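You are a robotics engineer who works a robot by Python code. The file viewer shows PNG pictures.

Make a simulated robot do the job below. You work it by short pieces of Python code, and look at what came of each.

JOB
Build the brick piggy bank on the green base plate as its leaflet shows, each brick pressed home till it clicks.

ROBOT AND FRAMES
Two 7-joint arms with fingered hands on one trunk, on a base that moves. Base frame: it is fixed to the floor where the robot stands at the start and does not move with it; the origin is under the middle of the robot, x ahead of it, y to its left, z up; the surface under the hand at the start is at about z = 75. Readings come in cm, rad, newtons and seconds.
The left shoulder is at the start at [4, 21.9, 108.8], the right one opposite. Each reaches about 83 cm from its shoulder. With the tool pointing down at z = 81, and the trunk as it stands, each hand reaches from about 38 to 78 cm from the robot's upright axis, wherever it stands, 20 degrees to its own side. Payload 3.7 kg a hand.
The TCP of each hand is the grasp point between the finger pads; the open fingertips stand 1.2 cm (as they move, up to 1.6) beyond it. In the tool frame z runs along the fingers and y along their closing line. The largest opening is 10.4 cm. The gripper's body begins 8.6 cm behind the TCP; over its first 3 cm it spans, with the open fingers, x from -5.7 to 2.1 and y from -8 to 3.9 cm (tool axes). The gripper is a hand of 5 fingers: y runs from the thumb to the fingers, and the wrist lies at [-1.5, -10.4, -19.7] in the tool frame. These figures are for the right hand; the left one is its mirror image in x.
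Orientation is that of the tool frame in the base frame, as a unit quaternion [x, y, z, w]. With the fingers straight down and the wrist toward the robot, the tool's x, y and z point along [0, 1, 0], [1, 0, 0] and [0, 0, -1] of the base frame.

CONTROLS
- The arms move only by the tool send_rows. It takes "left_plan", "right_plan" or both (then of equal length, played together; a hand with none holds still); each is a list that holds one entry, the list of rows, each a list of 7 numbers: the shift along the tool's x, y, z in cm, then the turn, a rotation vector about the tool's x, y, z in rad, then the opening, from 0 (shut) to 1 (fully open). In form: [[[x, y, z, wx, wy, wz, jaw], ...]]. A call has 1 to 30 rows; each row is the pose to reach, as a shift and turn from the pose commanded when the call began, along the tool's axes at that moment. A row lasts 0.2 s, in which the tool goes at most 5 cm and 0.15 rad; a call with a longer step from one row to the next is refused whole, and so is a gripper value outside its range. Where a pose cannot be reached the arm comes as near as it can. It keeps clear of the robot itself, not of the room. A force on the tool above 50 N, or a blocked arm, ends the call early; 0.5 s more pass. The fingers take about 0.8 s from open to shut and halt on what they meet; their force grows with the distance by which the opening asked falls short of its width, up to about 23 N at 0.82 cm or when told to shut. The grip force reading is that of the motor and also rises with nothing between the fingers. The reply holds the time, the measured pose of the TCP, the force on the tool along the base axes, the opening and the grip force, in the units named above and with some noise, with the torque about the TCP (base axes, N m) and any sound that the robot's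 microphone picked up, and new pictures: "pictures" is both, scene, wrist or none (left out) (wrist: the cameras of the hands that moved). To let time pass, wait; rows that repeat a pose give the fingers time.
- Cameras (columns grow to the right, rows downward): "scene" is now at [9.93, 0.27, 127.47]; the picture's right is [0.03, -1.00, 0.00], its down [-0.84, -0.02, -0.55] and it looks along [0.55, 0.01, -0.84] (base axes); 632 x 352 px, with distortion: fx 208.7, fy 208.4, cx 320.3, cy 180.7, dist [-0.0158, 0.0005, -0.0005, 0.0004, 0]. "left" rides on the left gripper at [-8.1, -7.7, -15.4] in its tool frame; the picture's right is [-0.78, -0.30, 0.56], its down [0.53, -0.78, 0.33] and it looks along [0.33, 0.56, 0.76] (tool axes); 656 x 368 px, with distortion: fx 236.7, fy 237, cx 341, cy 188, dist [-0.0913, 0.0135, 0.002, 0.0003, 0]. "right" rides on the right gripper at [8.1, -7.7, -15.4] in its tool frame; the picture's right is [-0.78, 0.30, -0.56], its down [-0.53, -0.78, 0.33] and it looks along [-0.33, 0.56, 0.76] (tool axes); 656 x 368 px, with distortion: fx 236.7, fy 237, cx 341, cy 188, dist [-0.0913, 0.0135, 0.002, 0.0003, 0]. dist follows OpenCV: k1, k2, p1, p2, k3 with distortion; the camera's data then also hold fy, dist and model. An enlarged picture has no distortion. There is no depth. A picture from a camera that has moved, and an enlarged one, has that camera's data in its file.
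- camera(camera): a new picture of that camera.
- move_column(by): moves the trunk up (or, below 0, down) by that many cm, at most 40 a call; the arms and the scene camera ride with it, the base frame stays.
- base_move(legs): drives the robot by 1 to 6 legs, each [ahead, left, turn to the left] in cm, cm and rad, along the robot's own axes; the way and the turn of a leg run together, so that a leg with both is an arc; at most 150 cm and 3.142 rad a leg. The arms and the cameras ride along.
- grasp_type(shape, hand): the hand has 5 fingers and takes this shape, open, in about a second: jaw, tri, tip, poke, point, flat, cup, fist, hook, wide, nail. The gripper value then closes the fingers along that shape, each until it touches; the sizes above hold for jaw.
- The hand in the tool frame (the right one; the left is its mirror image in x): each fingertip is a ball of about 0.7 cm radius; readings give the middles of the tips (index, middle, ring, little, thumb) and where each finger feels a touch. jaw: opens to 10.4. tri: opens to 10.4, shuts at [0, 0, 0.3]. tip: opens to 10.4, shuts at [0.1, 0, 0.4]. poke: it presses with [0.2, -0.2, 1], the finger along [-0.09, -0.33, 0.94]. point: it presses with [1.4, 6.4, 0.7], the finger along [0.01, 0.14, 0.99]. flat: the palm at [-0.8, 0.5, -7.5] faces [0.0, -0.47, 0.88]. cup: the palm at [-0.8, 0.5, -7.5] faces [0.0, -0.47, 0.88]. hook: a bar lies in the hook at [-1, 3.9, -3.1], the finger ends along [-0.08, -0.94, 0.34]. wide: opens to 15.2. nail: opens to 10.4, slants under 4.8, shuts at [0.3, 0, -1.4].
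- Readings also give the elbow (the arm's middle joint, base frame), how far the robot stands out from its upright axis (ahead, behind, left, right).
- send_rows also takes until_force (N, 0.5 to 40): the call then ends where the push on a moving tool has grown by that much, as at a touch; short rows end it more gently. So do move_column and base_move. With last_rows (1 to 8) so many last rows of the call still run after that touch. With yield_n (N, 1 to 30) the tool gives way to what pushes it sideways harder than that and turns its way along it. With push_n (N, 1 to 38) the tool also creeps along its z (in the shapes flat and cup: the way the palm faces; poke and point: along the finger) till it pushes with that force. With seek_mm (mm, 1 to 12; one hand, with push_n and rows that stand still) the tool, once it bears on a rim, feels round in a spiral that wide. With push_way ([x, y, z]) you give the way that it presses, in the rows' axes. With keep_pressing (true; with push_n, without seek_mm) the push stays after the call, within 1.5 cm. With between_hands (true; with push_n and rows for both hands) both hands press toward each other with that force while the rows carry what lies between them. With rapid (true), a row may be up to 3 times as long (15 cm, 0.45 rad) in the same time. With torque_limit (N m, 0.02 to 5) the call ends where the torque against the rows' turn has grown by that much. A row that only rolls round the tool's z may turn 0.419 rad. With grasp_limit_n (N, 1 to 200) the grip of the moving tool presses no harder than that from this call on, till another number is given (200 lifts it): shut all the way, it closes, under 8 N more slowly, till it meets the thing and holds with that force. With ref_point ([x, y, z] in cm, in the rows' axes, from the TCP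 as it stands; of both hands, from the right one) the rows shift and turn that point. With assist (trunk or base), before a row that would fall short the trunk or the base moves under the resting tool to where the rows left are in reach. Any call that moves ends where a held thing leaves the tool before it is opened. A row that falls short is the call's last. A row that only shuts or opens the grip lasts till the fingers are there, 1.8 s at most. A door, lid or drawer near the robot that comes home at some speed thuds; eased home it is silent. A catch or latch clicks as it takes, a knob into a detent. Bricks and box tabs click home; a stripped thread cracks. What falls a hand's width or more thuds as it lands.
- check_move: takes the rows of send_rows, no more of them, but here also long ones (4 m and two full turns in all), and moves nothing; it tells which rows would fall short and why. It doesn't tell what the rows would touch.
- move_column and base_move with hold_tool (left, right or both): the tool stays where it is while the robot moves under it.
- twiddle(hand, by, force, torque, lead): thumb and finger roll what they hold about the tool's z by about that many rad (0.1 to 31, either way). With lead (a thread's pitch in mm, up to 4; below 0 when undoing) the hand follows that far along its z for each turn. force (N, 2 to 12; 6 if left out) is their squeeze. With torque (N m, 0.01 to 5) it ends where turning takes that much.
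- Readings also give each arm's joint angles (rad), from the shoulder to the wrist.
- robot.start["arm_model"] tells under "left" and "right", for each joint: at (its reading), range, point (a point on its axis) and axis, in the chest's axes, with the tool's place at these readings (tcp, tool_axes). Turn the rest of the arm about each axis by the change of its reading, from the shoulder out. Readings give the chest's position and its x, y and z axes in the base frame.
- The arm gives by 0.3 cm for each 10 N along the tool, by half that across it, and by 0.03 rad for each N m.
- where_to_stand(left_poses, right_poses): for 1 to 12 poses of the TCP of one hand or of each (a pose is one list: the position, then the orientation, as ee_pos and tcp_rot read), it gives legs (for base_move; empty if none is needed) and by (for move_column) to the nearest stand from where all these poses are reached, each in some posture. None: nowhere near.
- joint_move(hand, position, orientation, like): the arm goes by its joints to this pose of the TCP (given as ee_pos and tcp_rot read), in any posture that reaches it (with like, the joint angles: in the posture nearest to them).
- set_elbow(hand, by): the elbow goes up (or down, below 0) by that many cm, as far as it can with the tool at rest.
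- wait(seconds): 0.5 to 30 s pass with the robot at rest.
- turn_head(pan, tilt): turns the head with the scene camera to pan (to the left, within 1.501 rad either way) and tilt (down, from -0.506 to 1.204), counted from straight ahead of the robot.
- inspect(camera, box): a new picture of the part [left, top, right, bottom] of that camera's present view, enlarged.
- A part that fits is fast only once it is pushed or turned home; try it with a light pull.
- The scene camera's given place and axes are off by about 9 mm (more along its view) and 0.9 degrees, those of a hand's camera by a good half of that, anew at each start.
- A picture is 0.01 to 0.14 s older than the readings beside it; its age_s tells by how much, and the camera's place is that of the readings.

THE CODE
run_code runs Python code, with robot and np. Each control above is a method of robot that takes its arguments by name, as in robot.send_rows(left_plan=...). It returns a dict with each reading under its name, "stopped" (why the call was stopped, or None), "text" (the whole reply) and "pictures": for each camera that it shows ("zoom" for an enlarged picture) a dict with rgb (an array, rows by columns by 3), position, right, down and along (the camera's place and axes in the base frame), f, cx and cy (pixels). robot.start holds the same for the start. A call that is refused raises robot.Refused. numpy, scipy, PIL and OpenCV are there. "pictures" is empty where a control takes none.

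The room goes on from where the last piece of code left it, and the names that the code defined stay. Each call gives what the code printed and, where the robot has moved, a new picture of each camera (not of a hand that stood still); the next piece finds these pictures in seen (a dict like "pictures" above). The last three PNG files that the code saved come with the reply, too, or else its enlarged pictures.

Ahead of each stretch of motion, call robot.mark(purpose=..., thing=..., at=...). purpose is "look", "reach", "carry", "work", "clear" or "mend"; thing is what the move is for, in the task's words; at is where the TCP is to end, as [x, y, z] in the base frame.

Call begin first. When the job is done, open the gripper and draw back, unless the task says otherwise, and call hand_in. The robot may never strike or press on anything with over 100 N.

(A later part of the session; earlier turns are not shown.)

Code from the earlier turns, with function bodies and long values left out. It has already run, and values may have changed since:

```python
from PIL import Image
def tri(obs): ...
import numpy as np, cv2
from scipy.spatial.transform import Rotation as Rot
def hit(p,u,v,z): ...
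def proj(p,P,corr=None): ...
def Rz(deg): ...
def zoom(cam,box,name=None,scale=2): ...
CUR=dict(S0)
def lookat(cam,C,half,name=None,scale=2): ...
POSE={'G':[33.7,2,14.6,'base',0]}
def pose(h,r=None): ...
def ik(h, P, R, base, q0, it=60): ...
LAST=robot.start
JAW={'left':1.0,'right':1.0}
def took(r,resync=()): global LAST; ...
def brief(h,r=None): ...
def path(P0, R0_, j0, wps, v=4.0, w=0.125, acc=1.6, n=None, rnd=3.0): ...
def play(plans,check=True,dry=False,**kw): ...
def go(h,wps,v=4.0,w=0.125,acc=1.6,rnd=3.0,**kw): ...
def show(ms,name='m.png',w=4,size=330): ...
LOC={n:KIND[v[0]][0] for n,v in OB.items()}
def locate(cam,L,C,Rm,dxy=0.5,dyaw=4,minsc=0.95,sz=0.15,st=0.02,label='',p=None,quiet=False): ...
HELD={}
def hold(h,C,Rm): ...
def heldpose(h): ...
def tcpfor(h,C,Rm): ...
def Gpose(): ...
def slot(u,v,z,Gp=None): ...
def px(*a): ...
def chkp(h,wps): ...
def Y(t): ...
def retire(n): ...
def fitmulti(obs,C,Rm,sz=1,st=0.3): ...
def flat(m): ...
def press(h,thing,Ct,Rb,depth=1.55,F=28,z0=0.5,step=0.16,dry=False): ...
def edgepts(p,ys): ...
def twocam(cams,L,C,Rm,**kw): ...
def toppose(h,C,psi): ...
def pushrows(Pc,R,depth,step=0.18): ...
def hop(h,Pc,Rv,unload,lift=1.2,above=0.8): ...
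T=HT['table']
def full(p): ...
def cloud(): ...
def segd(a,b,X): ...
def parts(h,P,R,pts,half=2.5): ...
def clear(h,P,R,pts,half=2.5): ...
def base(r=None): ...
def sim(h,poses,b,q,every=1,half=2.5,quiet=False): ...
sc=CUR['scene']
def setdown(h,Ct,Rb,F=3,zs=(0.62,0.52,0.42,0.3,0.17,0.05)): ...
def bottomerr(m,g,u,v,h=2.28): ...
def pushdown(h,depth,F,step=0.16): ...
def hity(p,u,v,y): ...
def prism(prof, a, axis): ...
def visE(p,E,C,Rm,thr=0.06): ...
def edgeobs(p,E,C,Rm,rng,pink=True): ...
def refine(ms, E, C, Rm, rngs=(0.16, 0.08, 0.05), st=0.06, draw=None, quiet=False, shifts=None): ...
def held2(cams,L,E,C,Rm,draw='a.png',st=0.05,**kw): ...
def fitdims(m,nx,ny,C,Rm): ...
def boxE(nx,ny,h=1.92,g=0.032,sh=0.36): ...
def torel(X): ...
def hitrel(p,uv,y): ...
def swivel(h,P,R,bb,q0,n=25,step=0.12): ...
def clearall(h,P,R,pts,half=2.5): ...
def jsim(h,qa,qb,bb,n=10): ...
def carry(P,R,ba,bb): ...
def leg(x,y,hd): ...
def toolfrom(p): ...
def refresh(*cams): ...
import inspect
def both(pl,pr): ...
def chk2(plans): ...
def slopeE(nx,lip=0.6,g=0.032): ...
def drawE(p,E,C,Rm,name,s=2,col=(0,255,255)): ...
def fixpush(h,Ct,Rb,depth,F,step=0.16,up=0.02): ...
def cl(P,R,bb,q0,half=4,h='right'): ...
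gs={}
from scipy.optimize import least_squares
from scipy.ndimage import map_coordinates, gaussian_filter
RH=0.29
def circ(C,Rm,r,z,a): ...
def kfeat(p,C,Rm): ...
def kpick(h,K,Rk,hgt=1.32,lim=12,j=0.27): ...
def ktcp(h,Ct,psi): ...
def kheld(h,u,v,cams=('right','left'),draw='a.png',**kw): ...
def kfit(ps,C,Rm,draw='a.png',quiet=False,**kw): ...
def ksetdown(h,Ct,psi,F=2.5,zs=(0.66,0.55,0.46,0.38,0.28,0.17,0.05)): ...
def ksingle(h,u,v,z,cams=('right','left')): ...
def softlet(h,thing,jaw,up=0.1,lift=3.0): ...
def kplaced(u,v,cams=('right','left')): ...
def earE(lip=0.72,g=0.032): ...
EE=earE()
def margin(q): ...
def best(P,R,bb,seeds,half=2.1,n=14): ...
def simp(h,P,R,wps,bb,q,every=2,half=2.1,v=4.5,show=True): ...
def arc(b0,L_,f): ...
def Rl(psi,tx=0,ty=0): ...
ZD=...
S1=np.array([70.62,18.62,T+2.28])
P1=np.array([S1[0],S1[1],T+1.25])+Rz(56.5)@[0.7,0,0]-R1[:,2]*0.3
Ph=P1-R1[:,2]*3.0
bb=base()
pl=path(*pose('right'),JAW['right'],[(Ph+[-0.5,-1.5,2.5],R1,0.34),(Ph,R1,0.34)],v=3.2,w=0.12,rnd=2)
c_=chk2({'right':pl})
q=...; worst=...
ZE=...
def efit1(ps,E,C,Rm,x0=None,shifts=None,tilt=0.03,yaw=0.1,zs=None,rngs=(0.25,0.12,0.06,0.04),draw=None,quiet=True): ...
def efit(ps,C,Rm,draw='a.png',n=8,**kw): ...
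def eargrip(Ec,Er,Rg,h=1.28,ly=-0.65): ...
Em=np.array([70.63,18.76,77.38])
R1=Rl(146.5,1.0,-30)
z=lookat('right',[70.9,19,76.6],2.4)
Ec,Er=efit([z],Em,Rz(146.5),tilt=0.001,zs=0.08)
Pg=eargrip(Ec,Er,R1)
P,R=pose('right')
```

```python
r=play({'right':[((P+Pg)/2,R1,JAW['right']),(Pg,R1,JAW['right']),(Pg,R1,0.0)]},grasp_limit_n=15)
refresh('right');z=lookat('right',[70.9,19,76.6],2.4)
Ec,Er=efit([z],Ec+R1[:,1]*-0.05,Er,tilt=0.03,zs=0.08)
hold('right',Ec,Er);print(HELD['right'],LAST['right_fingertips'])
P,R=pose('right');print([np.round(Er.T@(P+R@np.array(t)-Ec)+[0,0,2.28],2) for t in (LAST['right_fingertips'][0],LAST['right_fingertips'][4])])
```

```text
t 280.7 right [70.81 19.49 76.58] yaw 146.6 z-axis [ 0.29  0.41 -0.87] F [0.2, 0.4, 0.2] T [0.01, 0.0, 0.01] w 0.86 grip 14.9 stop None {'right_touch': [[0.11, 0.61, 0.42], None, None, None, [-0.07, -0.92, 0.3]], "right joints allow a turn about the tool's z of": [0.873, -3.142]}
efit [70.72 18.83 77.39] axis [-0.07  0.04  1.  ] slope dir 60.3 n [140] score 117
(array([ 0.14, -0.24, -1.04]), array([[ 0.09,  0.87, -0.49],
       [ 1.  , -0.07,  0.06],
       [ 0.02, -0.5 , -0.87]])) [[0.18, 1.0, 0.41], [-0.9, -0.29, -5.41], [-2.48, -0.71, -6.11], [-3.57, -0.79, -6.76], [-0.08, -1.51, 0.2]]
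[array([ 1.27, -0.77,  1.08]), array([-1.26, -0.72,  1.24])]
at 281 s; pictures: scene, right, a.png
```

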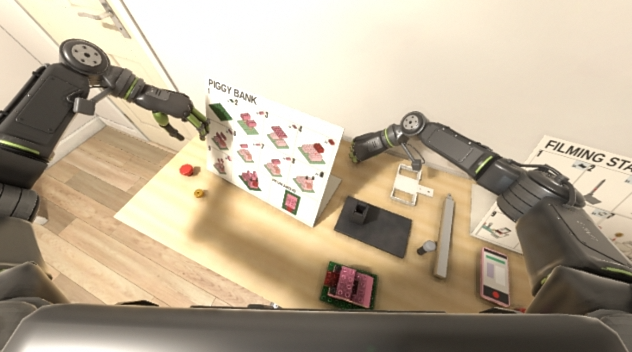

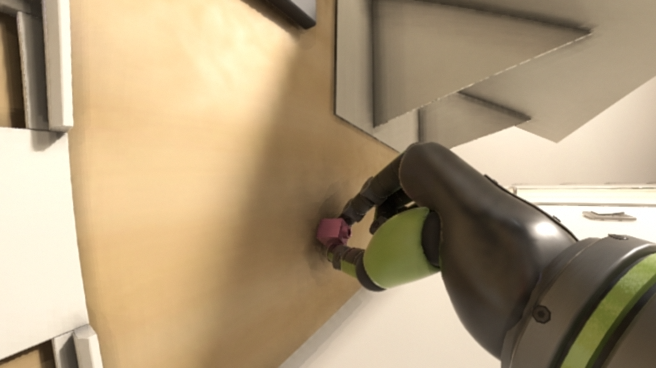

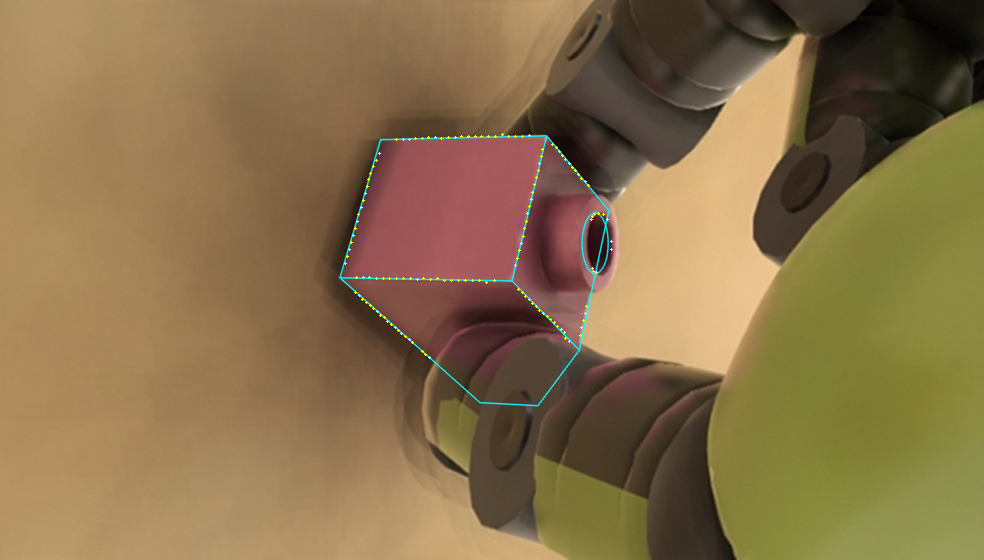

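```python
Ct,Rb=slot(-2.4,0.8,8.32);Rear=Rb@Rz(180)
Pn,Rn=tcpfor('right',Ct,Rear);print(Pn,Rn[:,1],Rn[:,2])
robot.mark(purpose='carry',thing='pink 1x2 slope brick (ear)',at=[float(v) for v in Pn])
P,R=pose('right');TR2=(np.array([65,8,88.5]),Rl(158,0,-29))
pl=path(P,R,0,[(P+[-0.5,-0.6,3],R,0),(*TR2,0)],v=3.6,rnd=2)
c_=chk2({'right':pl});print(c_);bb=base();q=np.array(LAST['right_joint angles']);worst=9
for a,b_,c in pl:
    q,e,pts=ik('right',a,b_,bb,q,100);worst=min(worst,min(clearall('right',a,b_,pts,1.5).values()))
print(worst)
X=(-2,-11.5,11);L_=leg(*X);PL,RL=pose('left');ql=np.array(LAST['left_joint angles']);ok=True
for f in (.15,.3,.5,.75,1):
    b2=arc(bb,L_,f);a,b_=carry(PL,RL,bb,b2);a2,r2=carry(*TR2,bb,b2)
    u1=min(cl(a,b_,b2,ql,2.8,'left')[2].items(),key=lambda x:x[1]);u2=min(cl(a2,r2,b2,q,1.5)[2].items(),key=lambda x:x[1]);ok&=min(u1[1],u2[1])>2.5
    print(np.round(b2[:3],1),np.round(a,1),u1,np.round(a2,1),u2)
if 'every row' in c_ and worst>1.7 and ok:
    r=play({'right':pl})
    if not r['stopped']:
        r=robot.base_move(legs=[leg(*X)]);took(r);print(r['stopped'],base());brief('right')
```

```text
[30.69  2.55 83.56] [-0.97 -0.22  0.06] [-0.16  0.47 -0.87]
every row is in reach
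2.2
[14.3 -2.  28.8] [40.4 52.4 92.8] ('fing', 5.3) [62.8  3.2 88.5] ('fing', 9.2)
[11.7 -4.  25.7] [40.7 48.8 92.8] ('fing', 5.3) [60.4 -1.5 88.5] ('fing', 9.9)
[ 8.  -6.5 21.5] [40.8 44.1 92.8] ('fing', 5.7) [56.7 -7.6 88.5] ('fing', 5.9)
[ 3.1 -9.2 16.2] [40.4 38.2 92.8] ('fing', 6.5) [ 51.6 -14.8  88.5] ('fing', 5.8)
[ -2.  -11.5  11. ] [39.5 32.3 92.8] ('palm', 7.9) [ 45.8 -21.4  88.5] ('fing', 12.7)
t 282.5 right [65.01  7.74 88.54] yaw 158.0 z-axis [ 0.18  0.45 -0.87] F [-0.4, 0.7, 0.5] T [0.0, 0.0, 0.01] w 0.83 grip 15.8 stop None {'right_touch': [[0.13, 0.64, 0.38], None, None, None, [-0.01, -0.99, 0.25]], "right joints allow a turn about the tool's z of": [1.047, -2.967]}
None (-1.98, -11.48, np.float64(10.800914739333047), 114.71)
t 284.8 right [ 45.82 -21.7   88.43] yaw 136.8 z-axis [ 0.33  0.36 -0.87] F [-0.7, 0.3, -0.6] T [0.0, 0.02, 0.02] w 0.84 grip 14.6 stop None {'right_touch': [[0.18, 0.59, 0.39], None, None, None, [0.1, -1.0, 0.35]]}
at 285 s; pictures: scene, right, left
```

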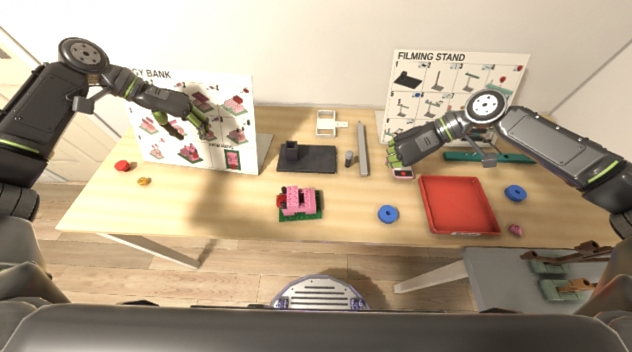

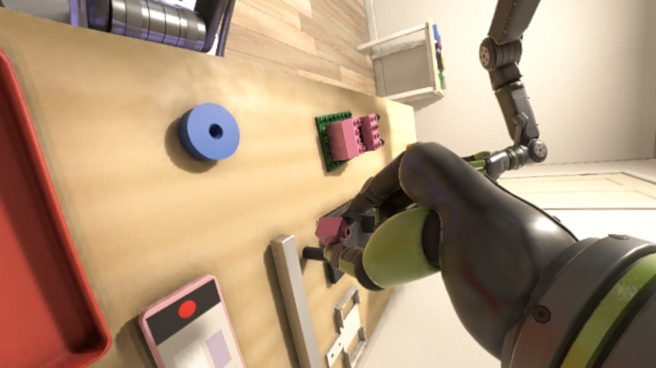

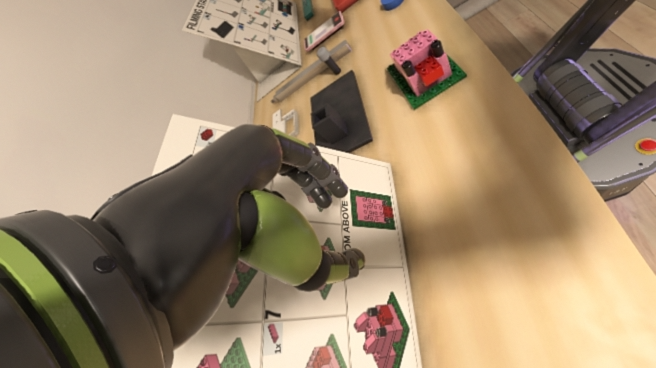

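```python
refresh('right','scene','left')
for cam in ['scene','left']:
    g=locate(cam,LOC['G'],*Gpose(),label='G',st=0.004,quiet=True);gs[cam]=g
    if g: print(cam,len(g['L']),g['C'],np.degrees(np.arctan2(g['R'][1,0],g['R'][0,0])))
C_,R_=heldpose('right');z=lookat('right',C_+[0,0,-0.8],2.4)
Ec,Er=efit([z],C_,R_,tilt=0.04,zs=0.06,draw='a.png');print(C_,R_[:,2])
ZD2=zoom('scene',[505,205,632,320],'b.png',2)
ZE2=lookat('scene',[38.7,-61,76.6],2.6);E2c,E2r=efit([ZE2],[39.02,-60.65,T+2.28],Rz(-32),tilt=0.001,zs=0.001,draw='c.png')
```

```text
scene 31 [33.68  1.88 76.09] 16.793070274397927
left 29 [33.65  2.08 75.99] 16.680638303899343
efit [ 45.47 -22.45  89.26] axis [0.   0.02 1.  ] slope dir 46.4 n [135] score 108
[ 45.55 -22.31  89.27] [-0.04  0.05  1.  ]
efit [ 39.02 -60.6   77.34] axis [ 0. -0.  1.] slope dir -121.8 n [202] score 131
at 285 s; pictures: a.png, b.png, c.png
```

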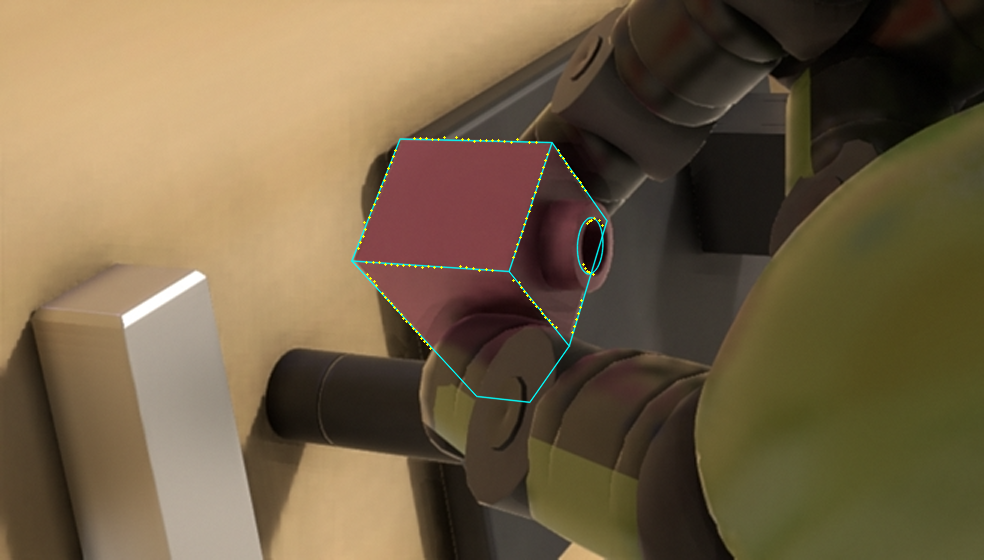

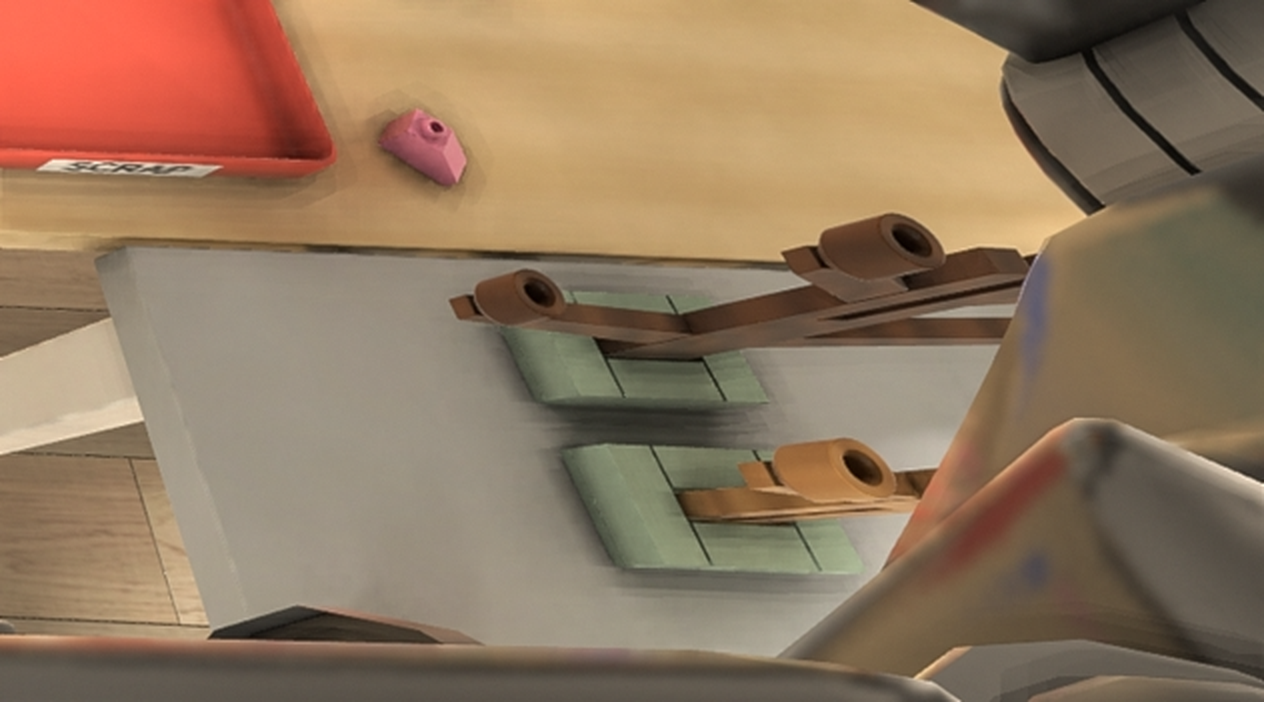

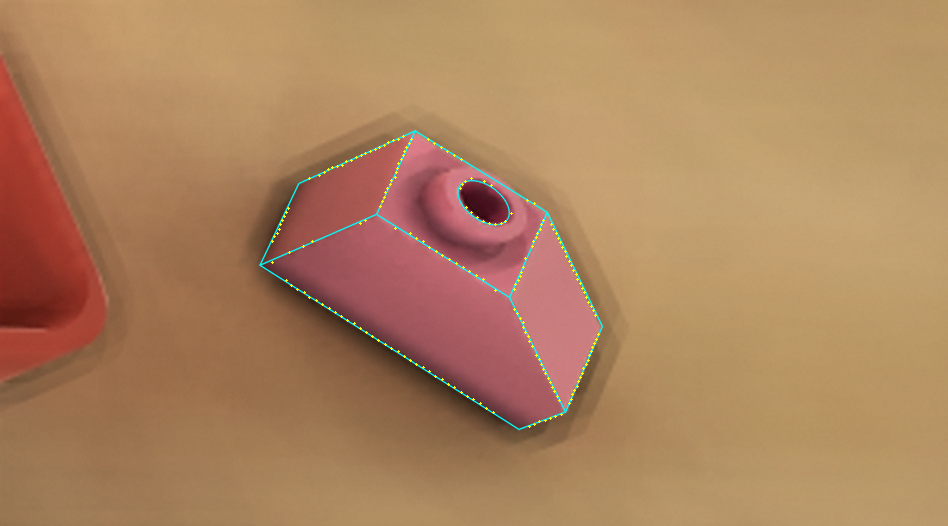

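```python
print(tri([(ZD,*px(826,282)),(ZD2,*px(538,292)),(sc,540.4,171.7)]))
print(tri([(ZD,*px(1142,256)),(ZD2,*px(911,239))]))
print(tri([(ZD2,*px(862,467)),(sc,500+815/9-.5,140+385/9-.5)]))
print(tri([(ZD,*px(836,405)),(ZD2,*px(562,452)),(sc,500+398/9-.5,140+540/9-.5)]))
print(tri([(ZD,*px(741,156)),(ZD2,*px(437,127))]))
for nm,uv in [('stemtop',(1010,262)),('base',(650,355))]: print(nm,[np.round(hit(ZD2,*px(*uv),z_),1) for z_ in (75,77,90,95,100)])
POSE['G'][:3]=[33.67,1.95,16.72]
hold('right',Ec,Er)
Ct,Rb=slot(-2.4,0.8,8.32);Rear=Rb@Rz(180)
Ph,Rh=tcpfor('right',Ct+[0,0,0.9],Rear);print(Ph,Rh[:,1],Rh[:,2])
P,R=pose('right')
pl=path(P,R,0,[(Ph+Rb@[1.2,-3.5,2.8],Rh,0),(Ph+[0,0,0.8],Rh,0),(Ph,Rh,0)],v=4,w=0.13,rnd=1.5)
c_=chk2({'right':pl});print(c_,len(pl))
q=np.array(LAST['right_joint angles']);bb=base()
for a,b_,c in pl:
    q,e,pts=ik('right',a,b_,bb,q,100);print(np.round(a,1),np.round(q,2),sorted(clearall('right',a,b_,pts,1.5).items(),key=lambda x:x[1])[:3])
```

```text
(array([ 28.08, -54.88,  85.58]), [array([1.7, 0.1]), array([-1.4,  0.1]), array([-0.2,  0. ])])
(array([ 29.84, -61.87,  92.08]), [array([0., 0.]), array([-0., -0.])])
(array([ 22.66, -59.96,  89.33]), [array([-0.6, -0.4]), array([0.2, 0.1])])
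(array([ 25.03, -62.11,  76.72]), [array([0.6, 0.9]), array([-0.3, -0.8]), array([-0.1, -0.1])])
(array([ 40.28, -62.67,  75.13]), [array([-0.2, -0.2]), array([0.2, 0.3])])
stemtop [array([ 38.8, -87.5,  75. ]), array([ 37.7, -84.8,  77. ]), array([ 30.8, -67.5,  90. ]), array([ 28.1, -60.9,  95. ]), array([ 25.4, -54.2, 100. ])]
base [array([ 30.7, -69.1,  75. ]), array([ 29.9, -67. ,  77. ]), array([ 24.8, -53.8,  90. ]), array([ 22.8, -48.7,  95. ]), array([ 20.8, -43.7, 100. ])]
[30.64  2.69 84.47] [-0.96 -0.29  0.01] [-0.15  0.48 -0.87]
every row is in reach 11
[ 45.3 -20.9  88.4] [ 1.1   1.02 -1.22  1.73  2.04 -1.16 -1.9 ] [('fing', 12.6), ('thumb', 13.2), ('palm', 15.5)]
[ 43.9 -18.6  88.3] [ 1.11  0.95 -1.23  1.72  2.04 -1.21 -1.94] [('thumb', 11.9), ('fing', 12.1), ('palm', 14.9)]
[ 42.3 -15.9  88.1] [ 1.13  0.87 -1.24  1.71  2.04 -1.27 -1.98] [('thumb', 11.0), ('fing', 12.2), ('palm', 14.6)]
[ 40.7 -13.3  88. ] [ 1.14  0.79 -1.26  1.69  2.04 -1.32 -2.02] [('thumb', 10.8), ('fing', 12.8), ('palm', 14.6)]
[ 39.1 -10.7  87.8] [ 1.16  0.69 -1.28  1.66  2.04 -1.37 -2.06] [('fing', 10.5), ('thumb', 11.6), ('palm', 14.3)]
[37.5 -8.  87.7] [ 1.17  0.59 -1.3   1.62  2.04 -1.43 -2.11] [('fing', 8.4), ('thumb', 9.3), ('palm', 12.7)]
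[35.9 -5.4 87.5] [ 1.19  0.49 -1.33  1.56  2.04 -1.48 -2.16] [('fing', 6.9), ('thumb', 7.4), ('palm', 11.4)]
[34.3 -2.8 87.4] [ 1.2   0.37 -1.35  1.5   2.03 -1.54 -2.22] [('fing', 5.9), ('thumb', 6.1), ('palm', 10.5)]
[32.6 -0.1 87. ] [ 1.21  0.26 -1.37  1.42  2.03 -1.58 -2.28] [('fing', 5.7), ('thumb', 5.9), ('palm', 9.8)]
[30.9  2.3 85.4] [ 1.18  0.2  -1.4   1.4   2.   -1.54 -2.26] [('fing', 4.0), ('thumb', 4.1), ('palm', 8.2)]
[30.6  2.7 84.5] [ 1.17  0.18 -1.41  1.38  1.99 -1.52 -2.27] [('fing', 3.2), ('thumb', 3.4), ('palm', 7.3)]
at 285 s; pictures: scene
```

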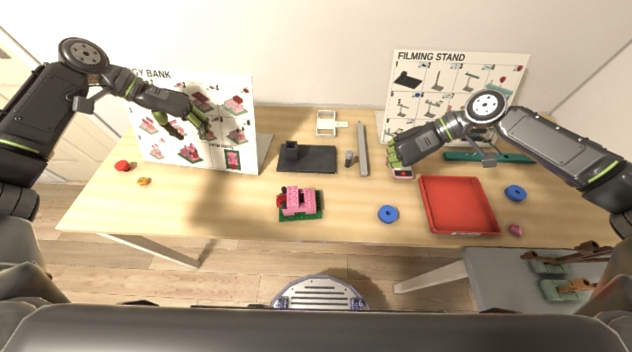

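```python
r=play({'right':pl})
def eheld(h,u,cams=('right','left','scene'),draw='a.png',**kw):
    refresh(*cams);C_,R_=heldpose(h);gs=[];cs=[]
    for cam in cams:
        g=locate(cam,LOC['G'],*Gpose(),label='G',st=0.004,quiet=True)
        if g and len(g['L'])>=6: gs.append(g);cs.append(cam);print(cam,len(g['L']),g['C'],'%.2f'%np.degrees(np.arctan2(g['R'][1,0],g['R'][0,0])),end='; ')
        else: print(cam,'no G',end='; ')
    x=np.array([u,1.2,6.5]);sh=[g['C']+g['R']@x-gs[0]['C']-gs[0]['R']@x for g in gs]
    ps=[lookat(cam,C_+s_+R_@[0,-.7,-0.9],2.4) for cam,s_ in zip(cs,sh)]
    Ec,Er=efit(ps,C_,R_,shifts=sh,draw=draw,**kw);g=gs[0]
    print('top',g['R'].T@(Ec-g['C']),'rot',np.round(np.degrees(Rot.from_matrix(g['R'].T@Er@Rz(180)).as_rotvec()),1),'hand says',g['R'].T@(C_-g['C']))
    print('stud errors',[np.round((g['R'].T@(Ec+Er@[0,-d,-2.28]-g['C']))[:2]-[u,0.8+d],2) for d in (0,1.6)]);return Ec,Er,g,gs
Ec,Er,g,gs_=eheld('right',-2.4,tilt=0.04)
show(gs_,name='b.png')
```

```text
t 287.7 right [30.42  2.67 84.59] yaw -162.9 z-axis [-0.16  0.48 -0.86] F [0.0, 0.2, 1.0] T [-0.04, 0.0, 0.01] w 0.83 grip 14.9 stop None {'right_touch': [[0.22, 0.57, 0.44], None, None, None, [0.01, -1.0, 0.28]], "right joints allow a turn about the tool's z of": [1.745, -1.222]}
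right 25 [33.68  1.97 76.09] 16.79; left 25 [33.73  1.96 76.16] 16.74; scene 17 [33.67  1.88 76.09] 16.79; efit [30.93  2.21 85.34] axis [-0.01  0.    1.  ] slope dir 107.6 n [144, 134, 25] score 231
top [-2.58  1.02  9.25] rot [-0.3 -0.8  0.8] hand says [-2.55  0.92  9.27]
stud errors [array([-0.15,  0.2 ]), array([-0.17,  0.2 ])]
at 288 s; pictures: scene, right, a.png, b.png
```

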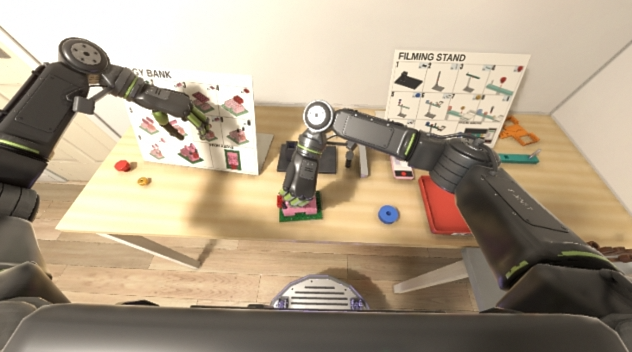

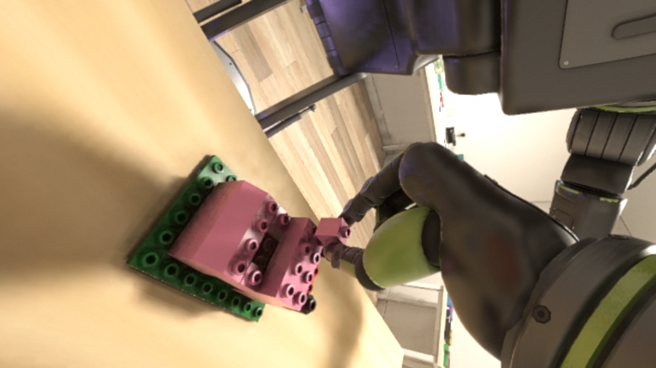

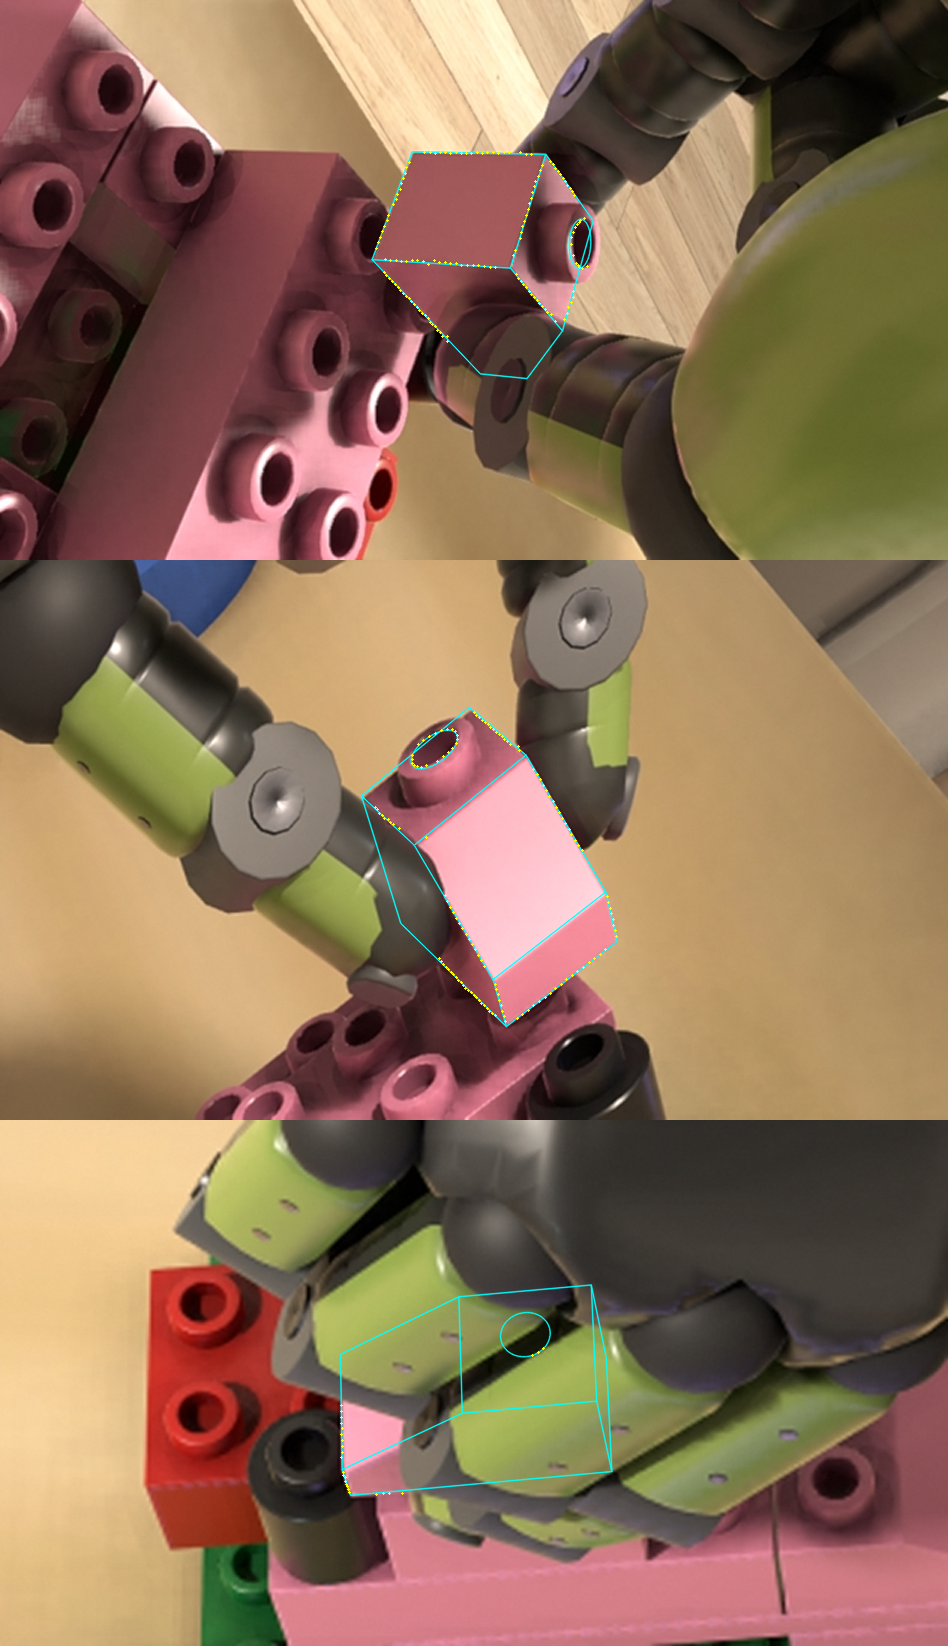

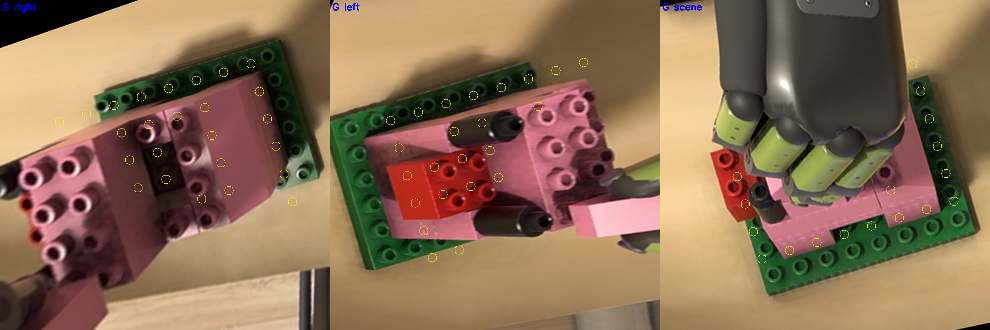

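```python
hold('right',Ec,Er)
Ct,Rb=slot(-2.4,0.8,8.32,Gp=flat(g));Rear=Rb@Rz(180)
r=setdown('right',Ct,Rear,F=2.5,zs=(0.66,0.55,0.46,0.37,0.27,0.16,0.05))
print([l for l in r['text'].split('\n') if 'heard' in l])
Ec,Er,g,gs_=eheld('right',-2.4,cams=('right','left'),tilt=0.04)
```

```text
t 289.7 right [30.8   2.44 83.98] yaw -163.6 z-axis [-0.16  0.48 -0.86] F [0.0, -0.4, 0.8] T [0.0, 0.0, 0.0] w 0.83 grip 14.8 stop stopped in row 7 (right hand): the force on the tool changed by as much as was asked; the commanded pose now lies on the row's line, as far along as the tool got {'right_touch': [[0.06, 0.58, 0.38], None, None, None, [0.04, -0.95, 0.36]], "right joints allow a turn about the tool's z of": [1.745, -1.222], 'stopped in row 7 (right hand)': "the force on the tool changed by as much as was asked; the commanded pose now lies on the row's line, as far along as the tool got"}
[]
right 25 [33.83  1.99 75.95] 16.85; left 24 [33.72  1.96 76.16] 16.71; efit [31.24  1.96 84.64] axis [-0.01 -0.01  1.  ] slope dir 107.0 n [137, 149] score 222
top [-2.49  0.7   8.68] rot [ 0.2 -0.6  0.1] hand says [-2.48  0.66  8.68]
stud errors [array([-0.07, -0.09]), array([-0.07, -0.09])]
at 290 s; pictures: scene, right, a.png
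```

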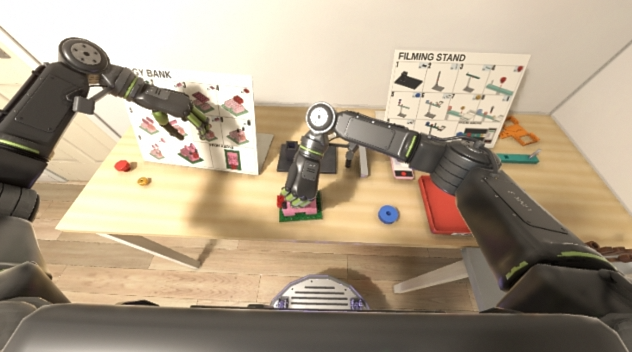

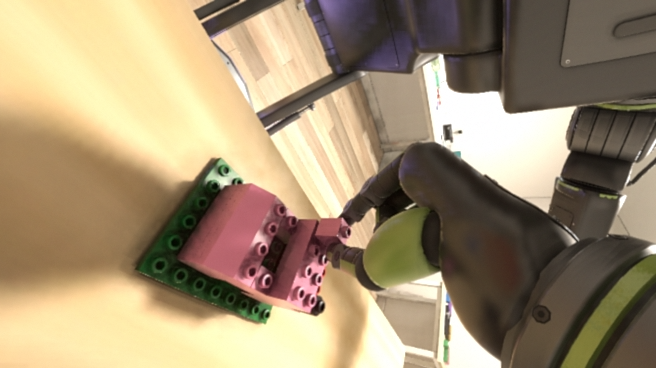

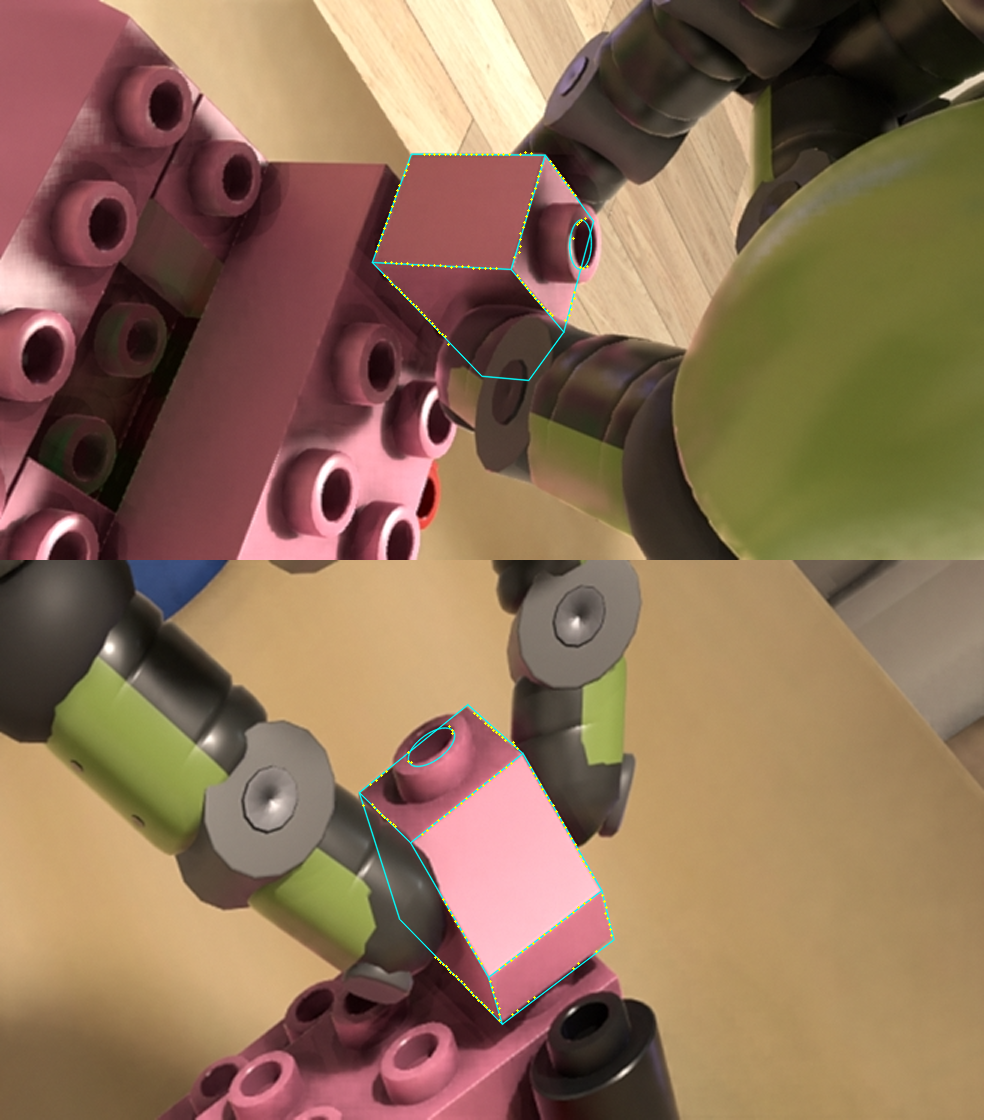

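```python
P,R=pose('right');Rb=Gpose()[1];d=np.array([0.08,0.09,0])
robot.mark(purpose='work',thing='pink 1x2 slope brick (ear)',at=[float(v) for v in P+Rb@d-[0,0,0.36]])
r=play({'right':[(P+Rb@d-[0,0,z],R,0) for z in (-0.05,0.0,0.1,0.22,0.36,0.5,0.64,0.76,0.85)]},until_force=15)
print([l for l in r['text'].split('\n') if 'heard' in l])
Ec,Er,g,gs_=eheld('right',-2.4,cams=('right','left'),tilt=0.04)
```

```text
t 291.8 right [30.83  2.71 83.6 ] yaw -163.8 z-axis [-0.16  0.48 -0.86] F [0.7, -1.3, 9.4] T [-0.01, -0.03, -0.04] w 0.87 grip 15.3 stop None {'right_touch': [[0.06, 0.57, 0.39], None, None, None, [0.02, -1.09, 0.35]], "right joints allow a turn about the tool's z of": [1.745, -1.222], 'heard': 'click'}
['heard: click']
right 23 [33.71  1.94 76.03] 16.73; left 24 [33.78  1.97 76.17] 16.65; efit [31.17  2.06 84.3 ] axis [-0.01 -0.    1.  ] slope dir 106.3 n [139, 159] score 217
top [-2.42  0.83  8.27] rot [ 0.1 -0.9 -0.4] hand says [-2.37  0.79  8.21]
stud errors [array([0.01, 0.04]), array([0.03, 0.04])]
at 292 s; pictures: scene, right, a.png
```

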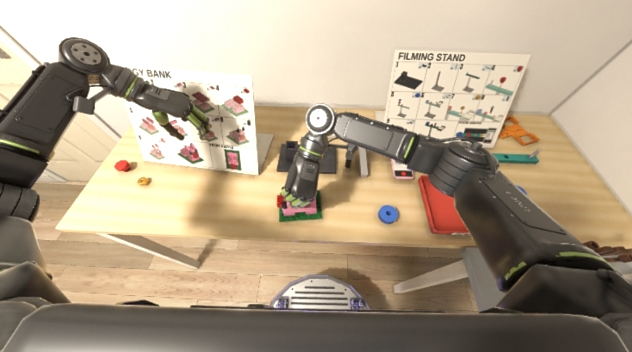

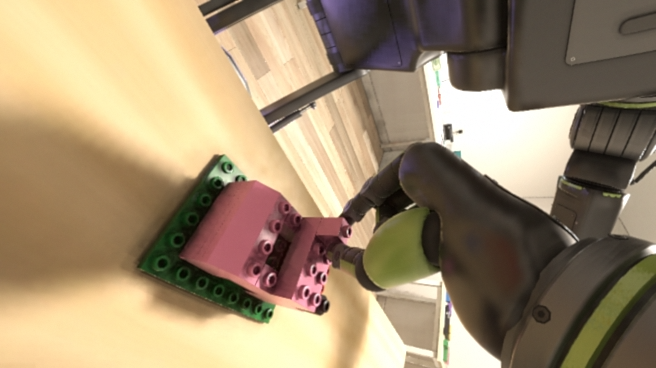

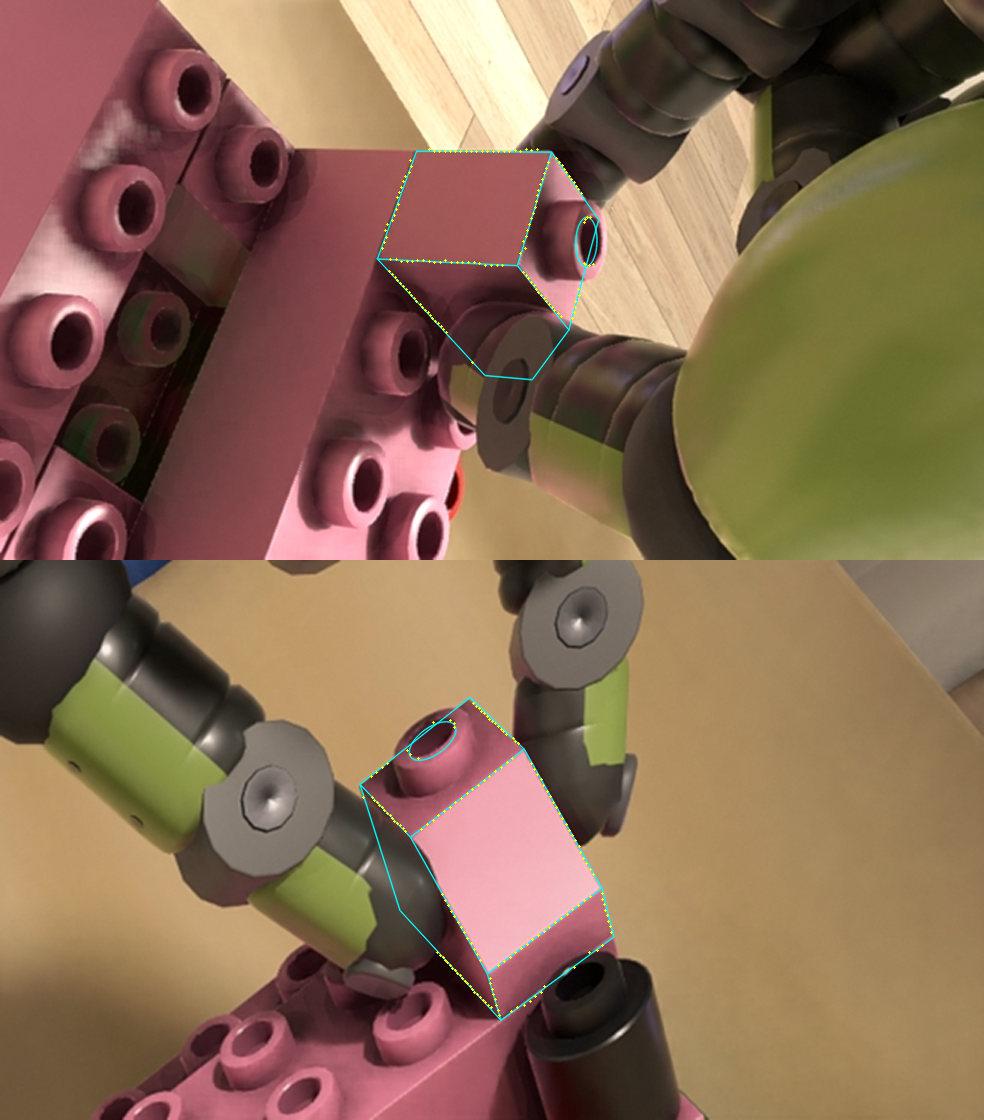

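```python
def softlet2(h,thing,jaw,un=0.25,lift=3.2):
    P,R=pose(h);robot.mark(purpose='clear',thing=thing,at=[float(v) for v in P+[0,0,lift-un-.2]])
    r=play({h:[(P+[0,0,un],R,0),(P+[0,0,un+.04],R,jaw),(P+[0,0,un+.2],R,jaw),(P+[0,0,un+.7],R,jaw),(P+[0,0,un+1.7],R,jaw),(P+[0,0,lift-.1],R,jaw),(P+[0,0,lift+.3],R,jaw)]})
    print('heard:',[l for l in r['text'].split('\n') if 'heard' in l]);return r
r=softlet2('right','pink 1x2 slope brick (ear)',0.25)
refresh('right','left','scene')
z=lookat('left',slot(-1,1.5,7)[0],3.5,'a.png');z=lookat('right',slot(-1,1.5,7)[0],3.5,'b.png')
```

```text
t 294.3 right [30.81  2.55 86.66] yaw -163.8 z-axis [-0.16  0.48 -0.86] F [-0.4, 0.7, 0.2] T [-0.04, 0.0, 0.01] w 2.74 grip 0.0 stop None {"right joints allow a turn about the tool's z of": [1.745, -1.222]}
heard: []
at 294 s; pictures: scene, right, a.png, b.png
```

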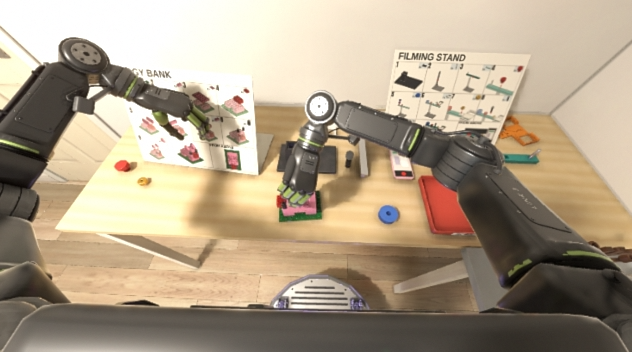

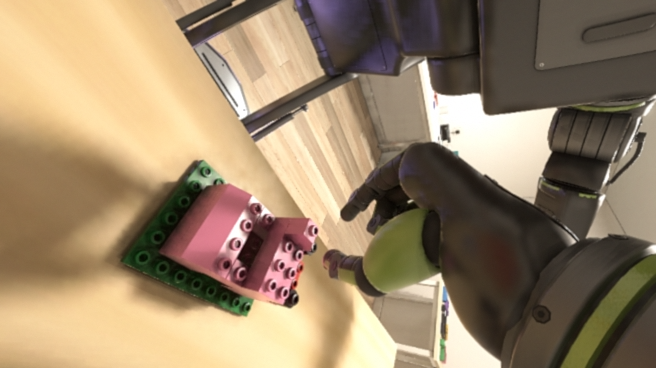

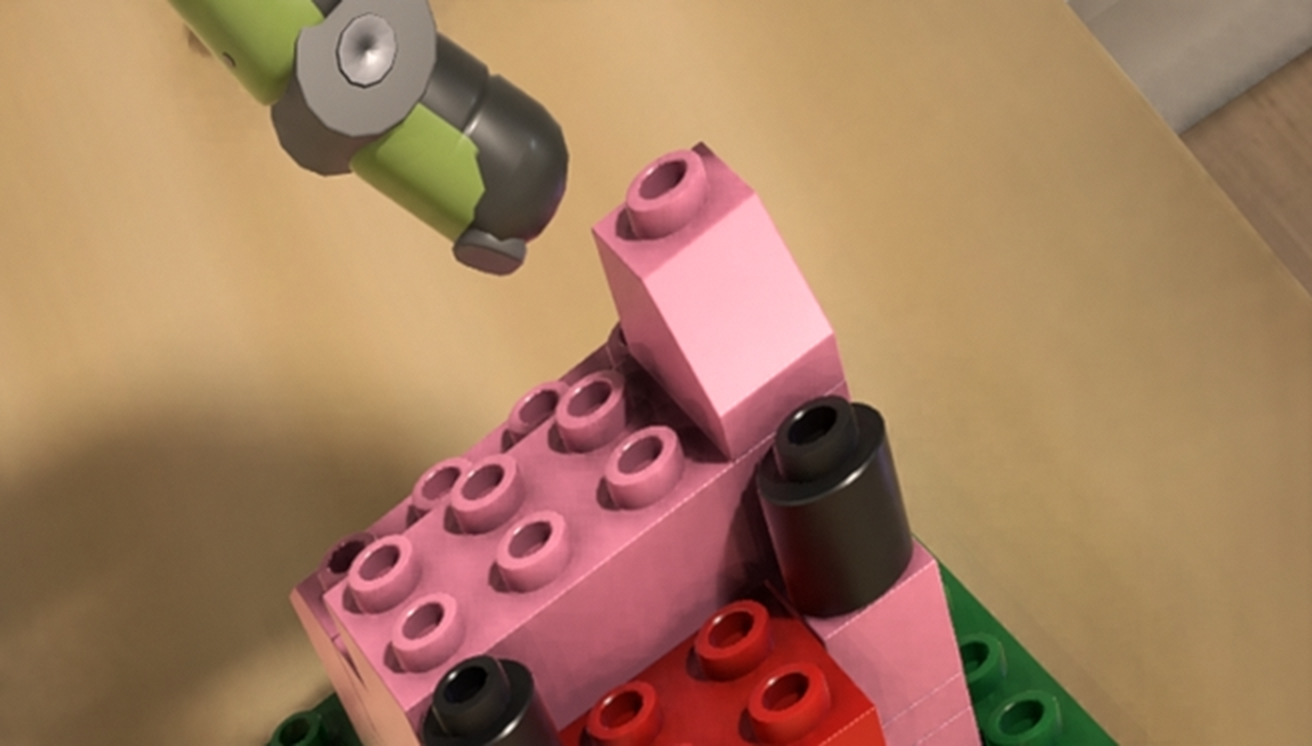

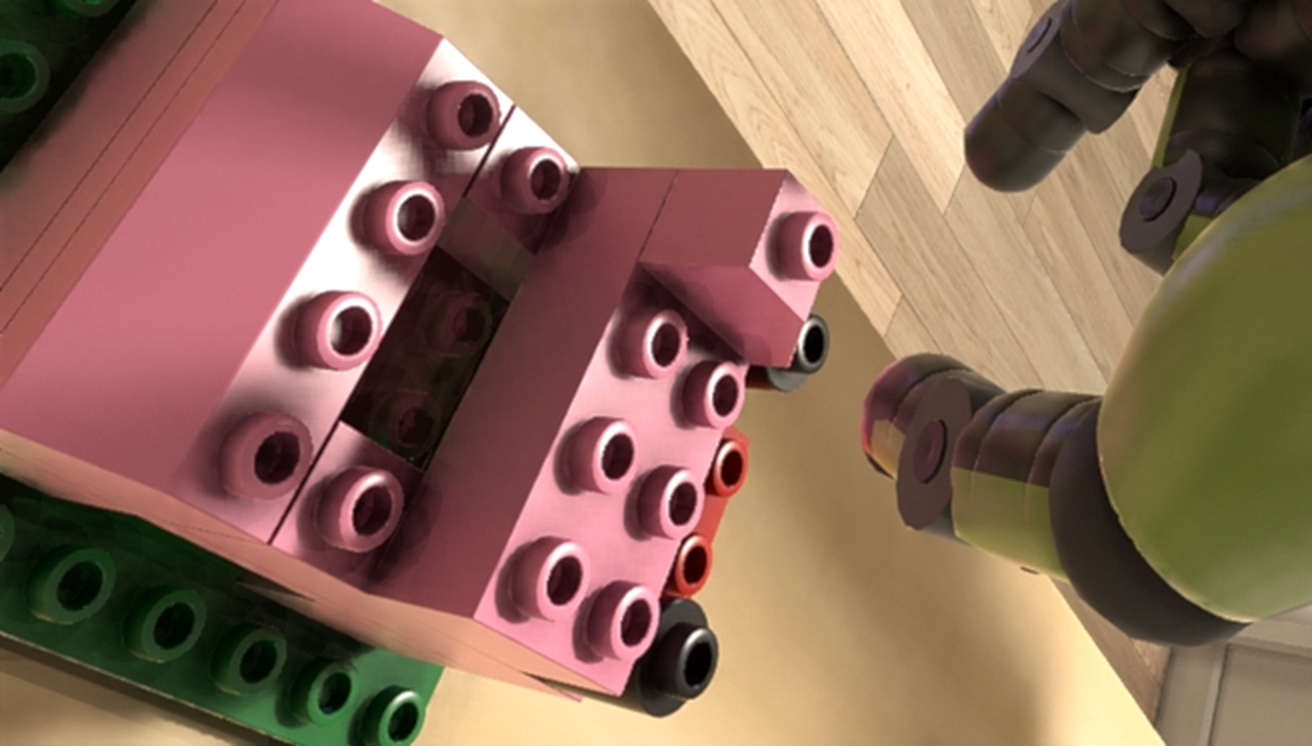

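```python
ZD3=zoom('scene',[560,215,632,290],'a.png',2)
print(np.round(CUR['scene']['position'],1),np.round(ZD['position'],1),np.round(ZD2['position'],1))
for X_ in ([28,-55,85.6],[29,-62,93],[29,-68,98],[23,-66,97]):
    print(X_,proj(CUR['scene'],np.array([X_],float)),proj(CUR['left'],np.array([X_],float)))
```

```text
[  7.6  -9.2 133.5] [  5.5  -5.5 133.6] [  7.5  -9.5 133.4]
[28, -55, 85.6] [[534.49 255.06]] [[ 392.63 -110.19]]
[29, -62, 93] [[602.39 247.97]] [[ 374.53 -152.08]]
[29, -68, 98] [[670.28 246.79]] [[ 364.17 -189.87]]
[23, -66, 97] [[672.28 281.79]] [[ 390.2  -214.31]]
at 294 s; pictures: a.png
```

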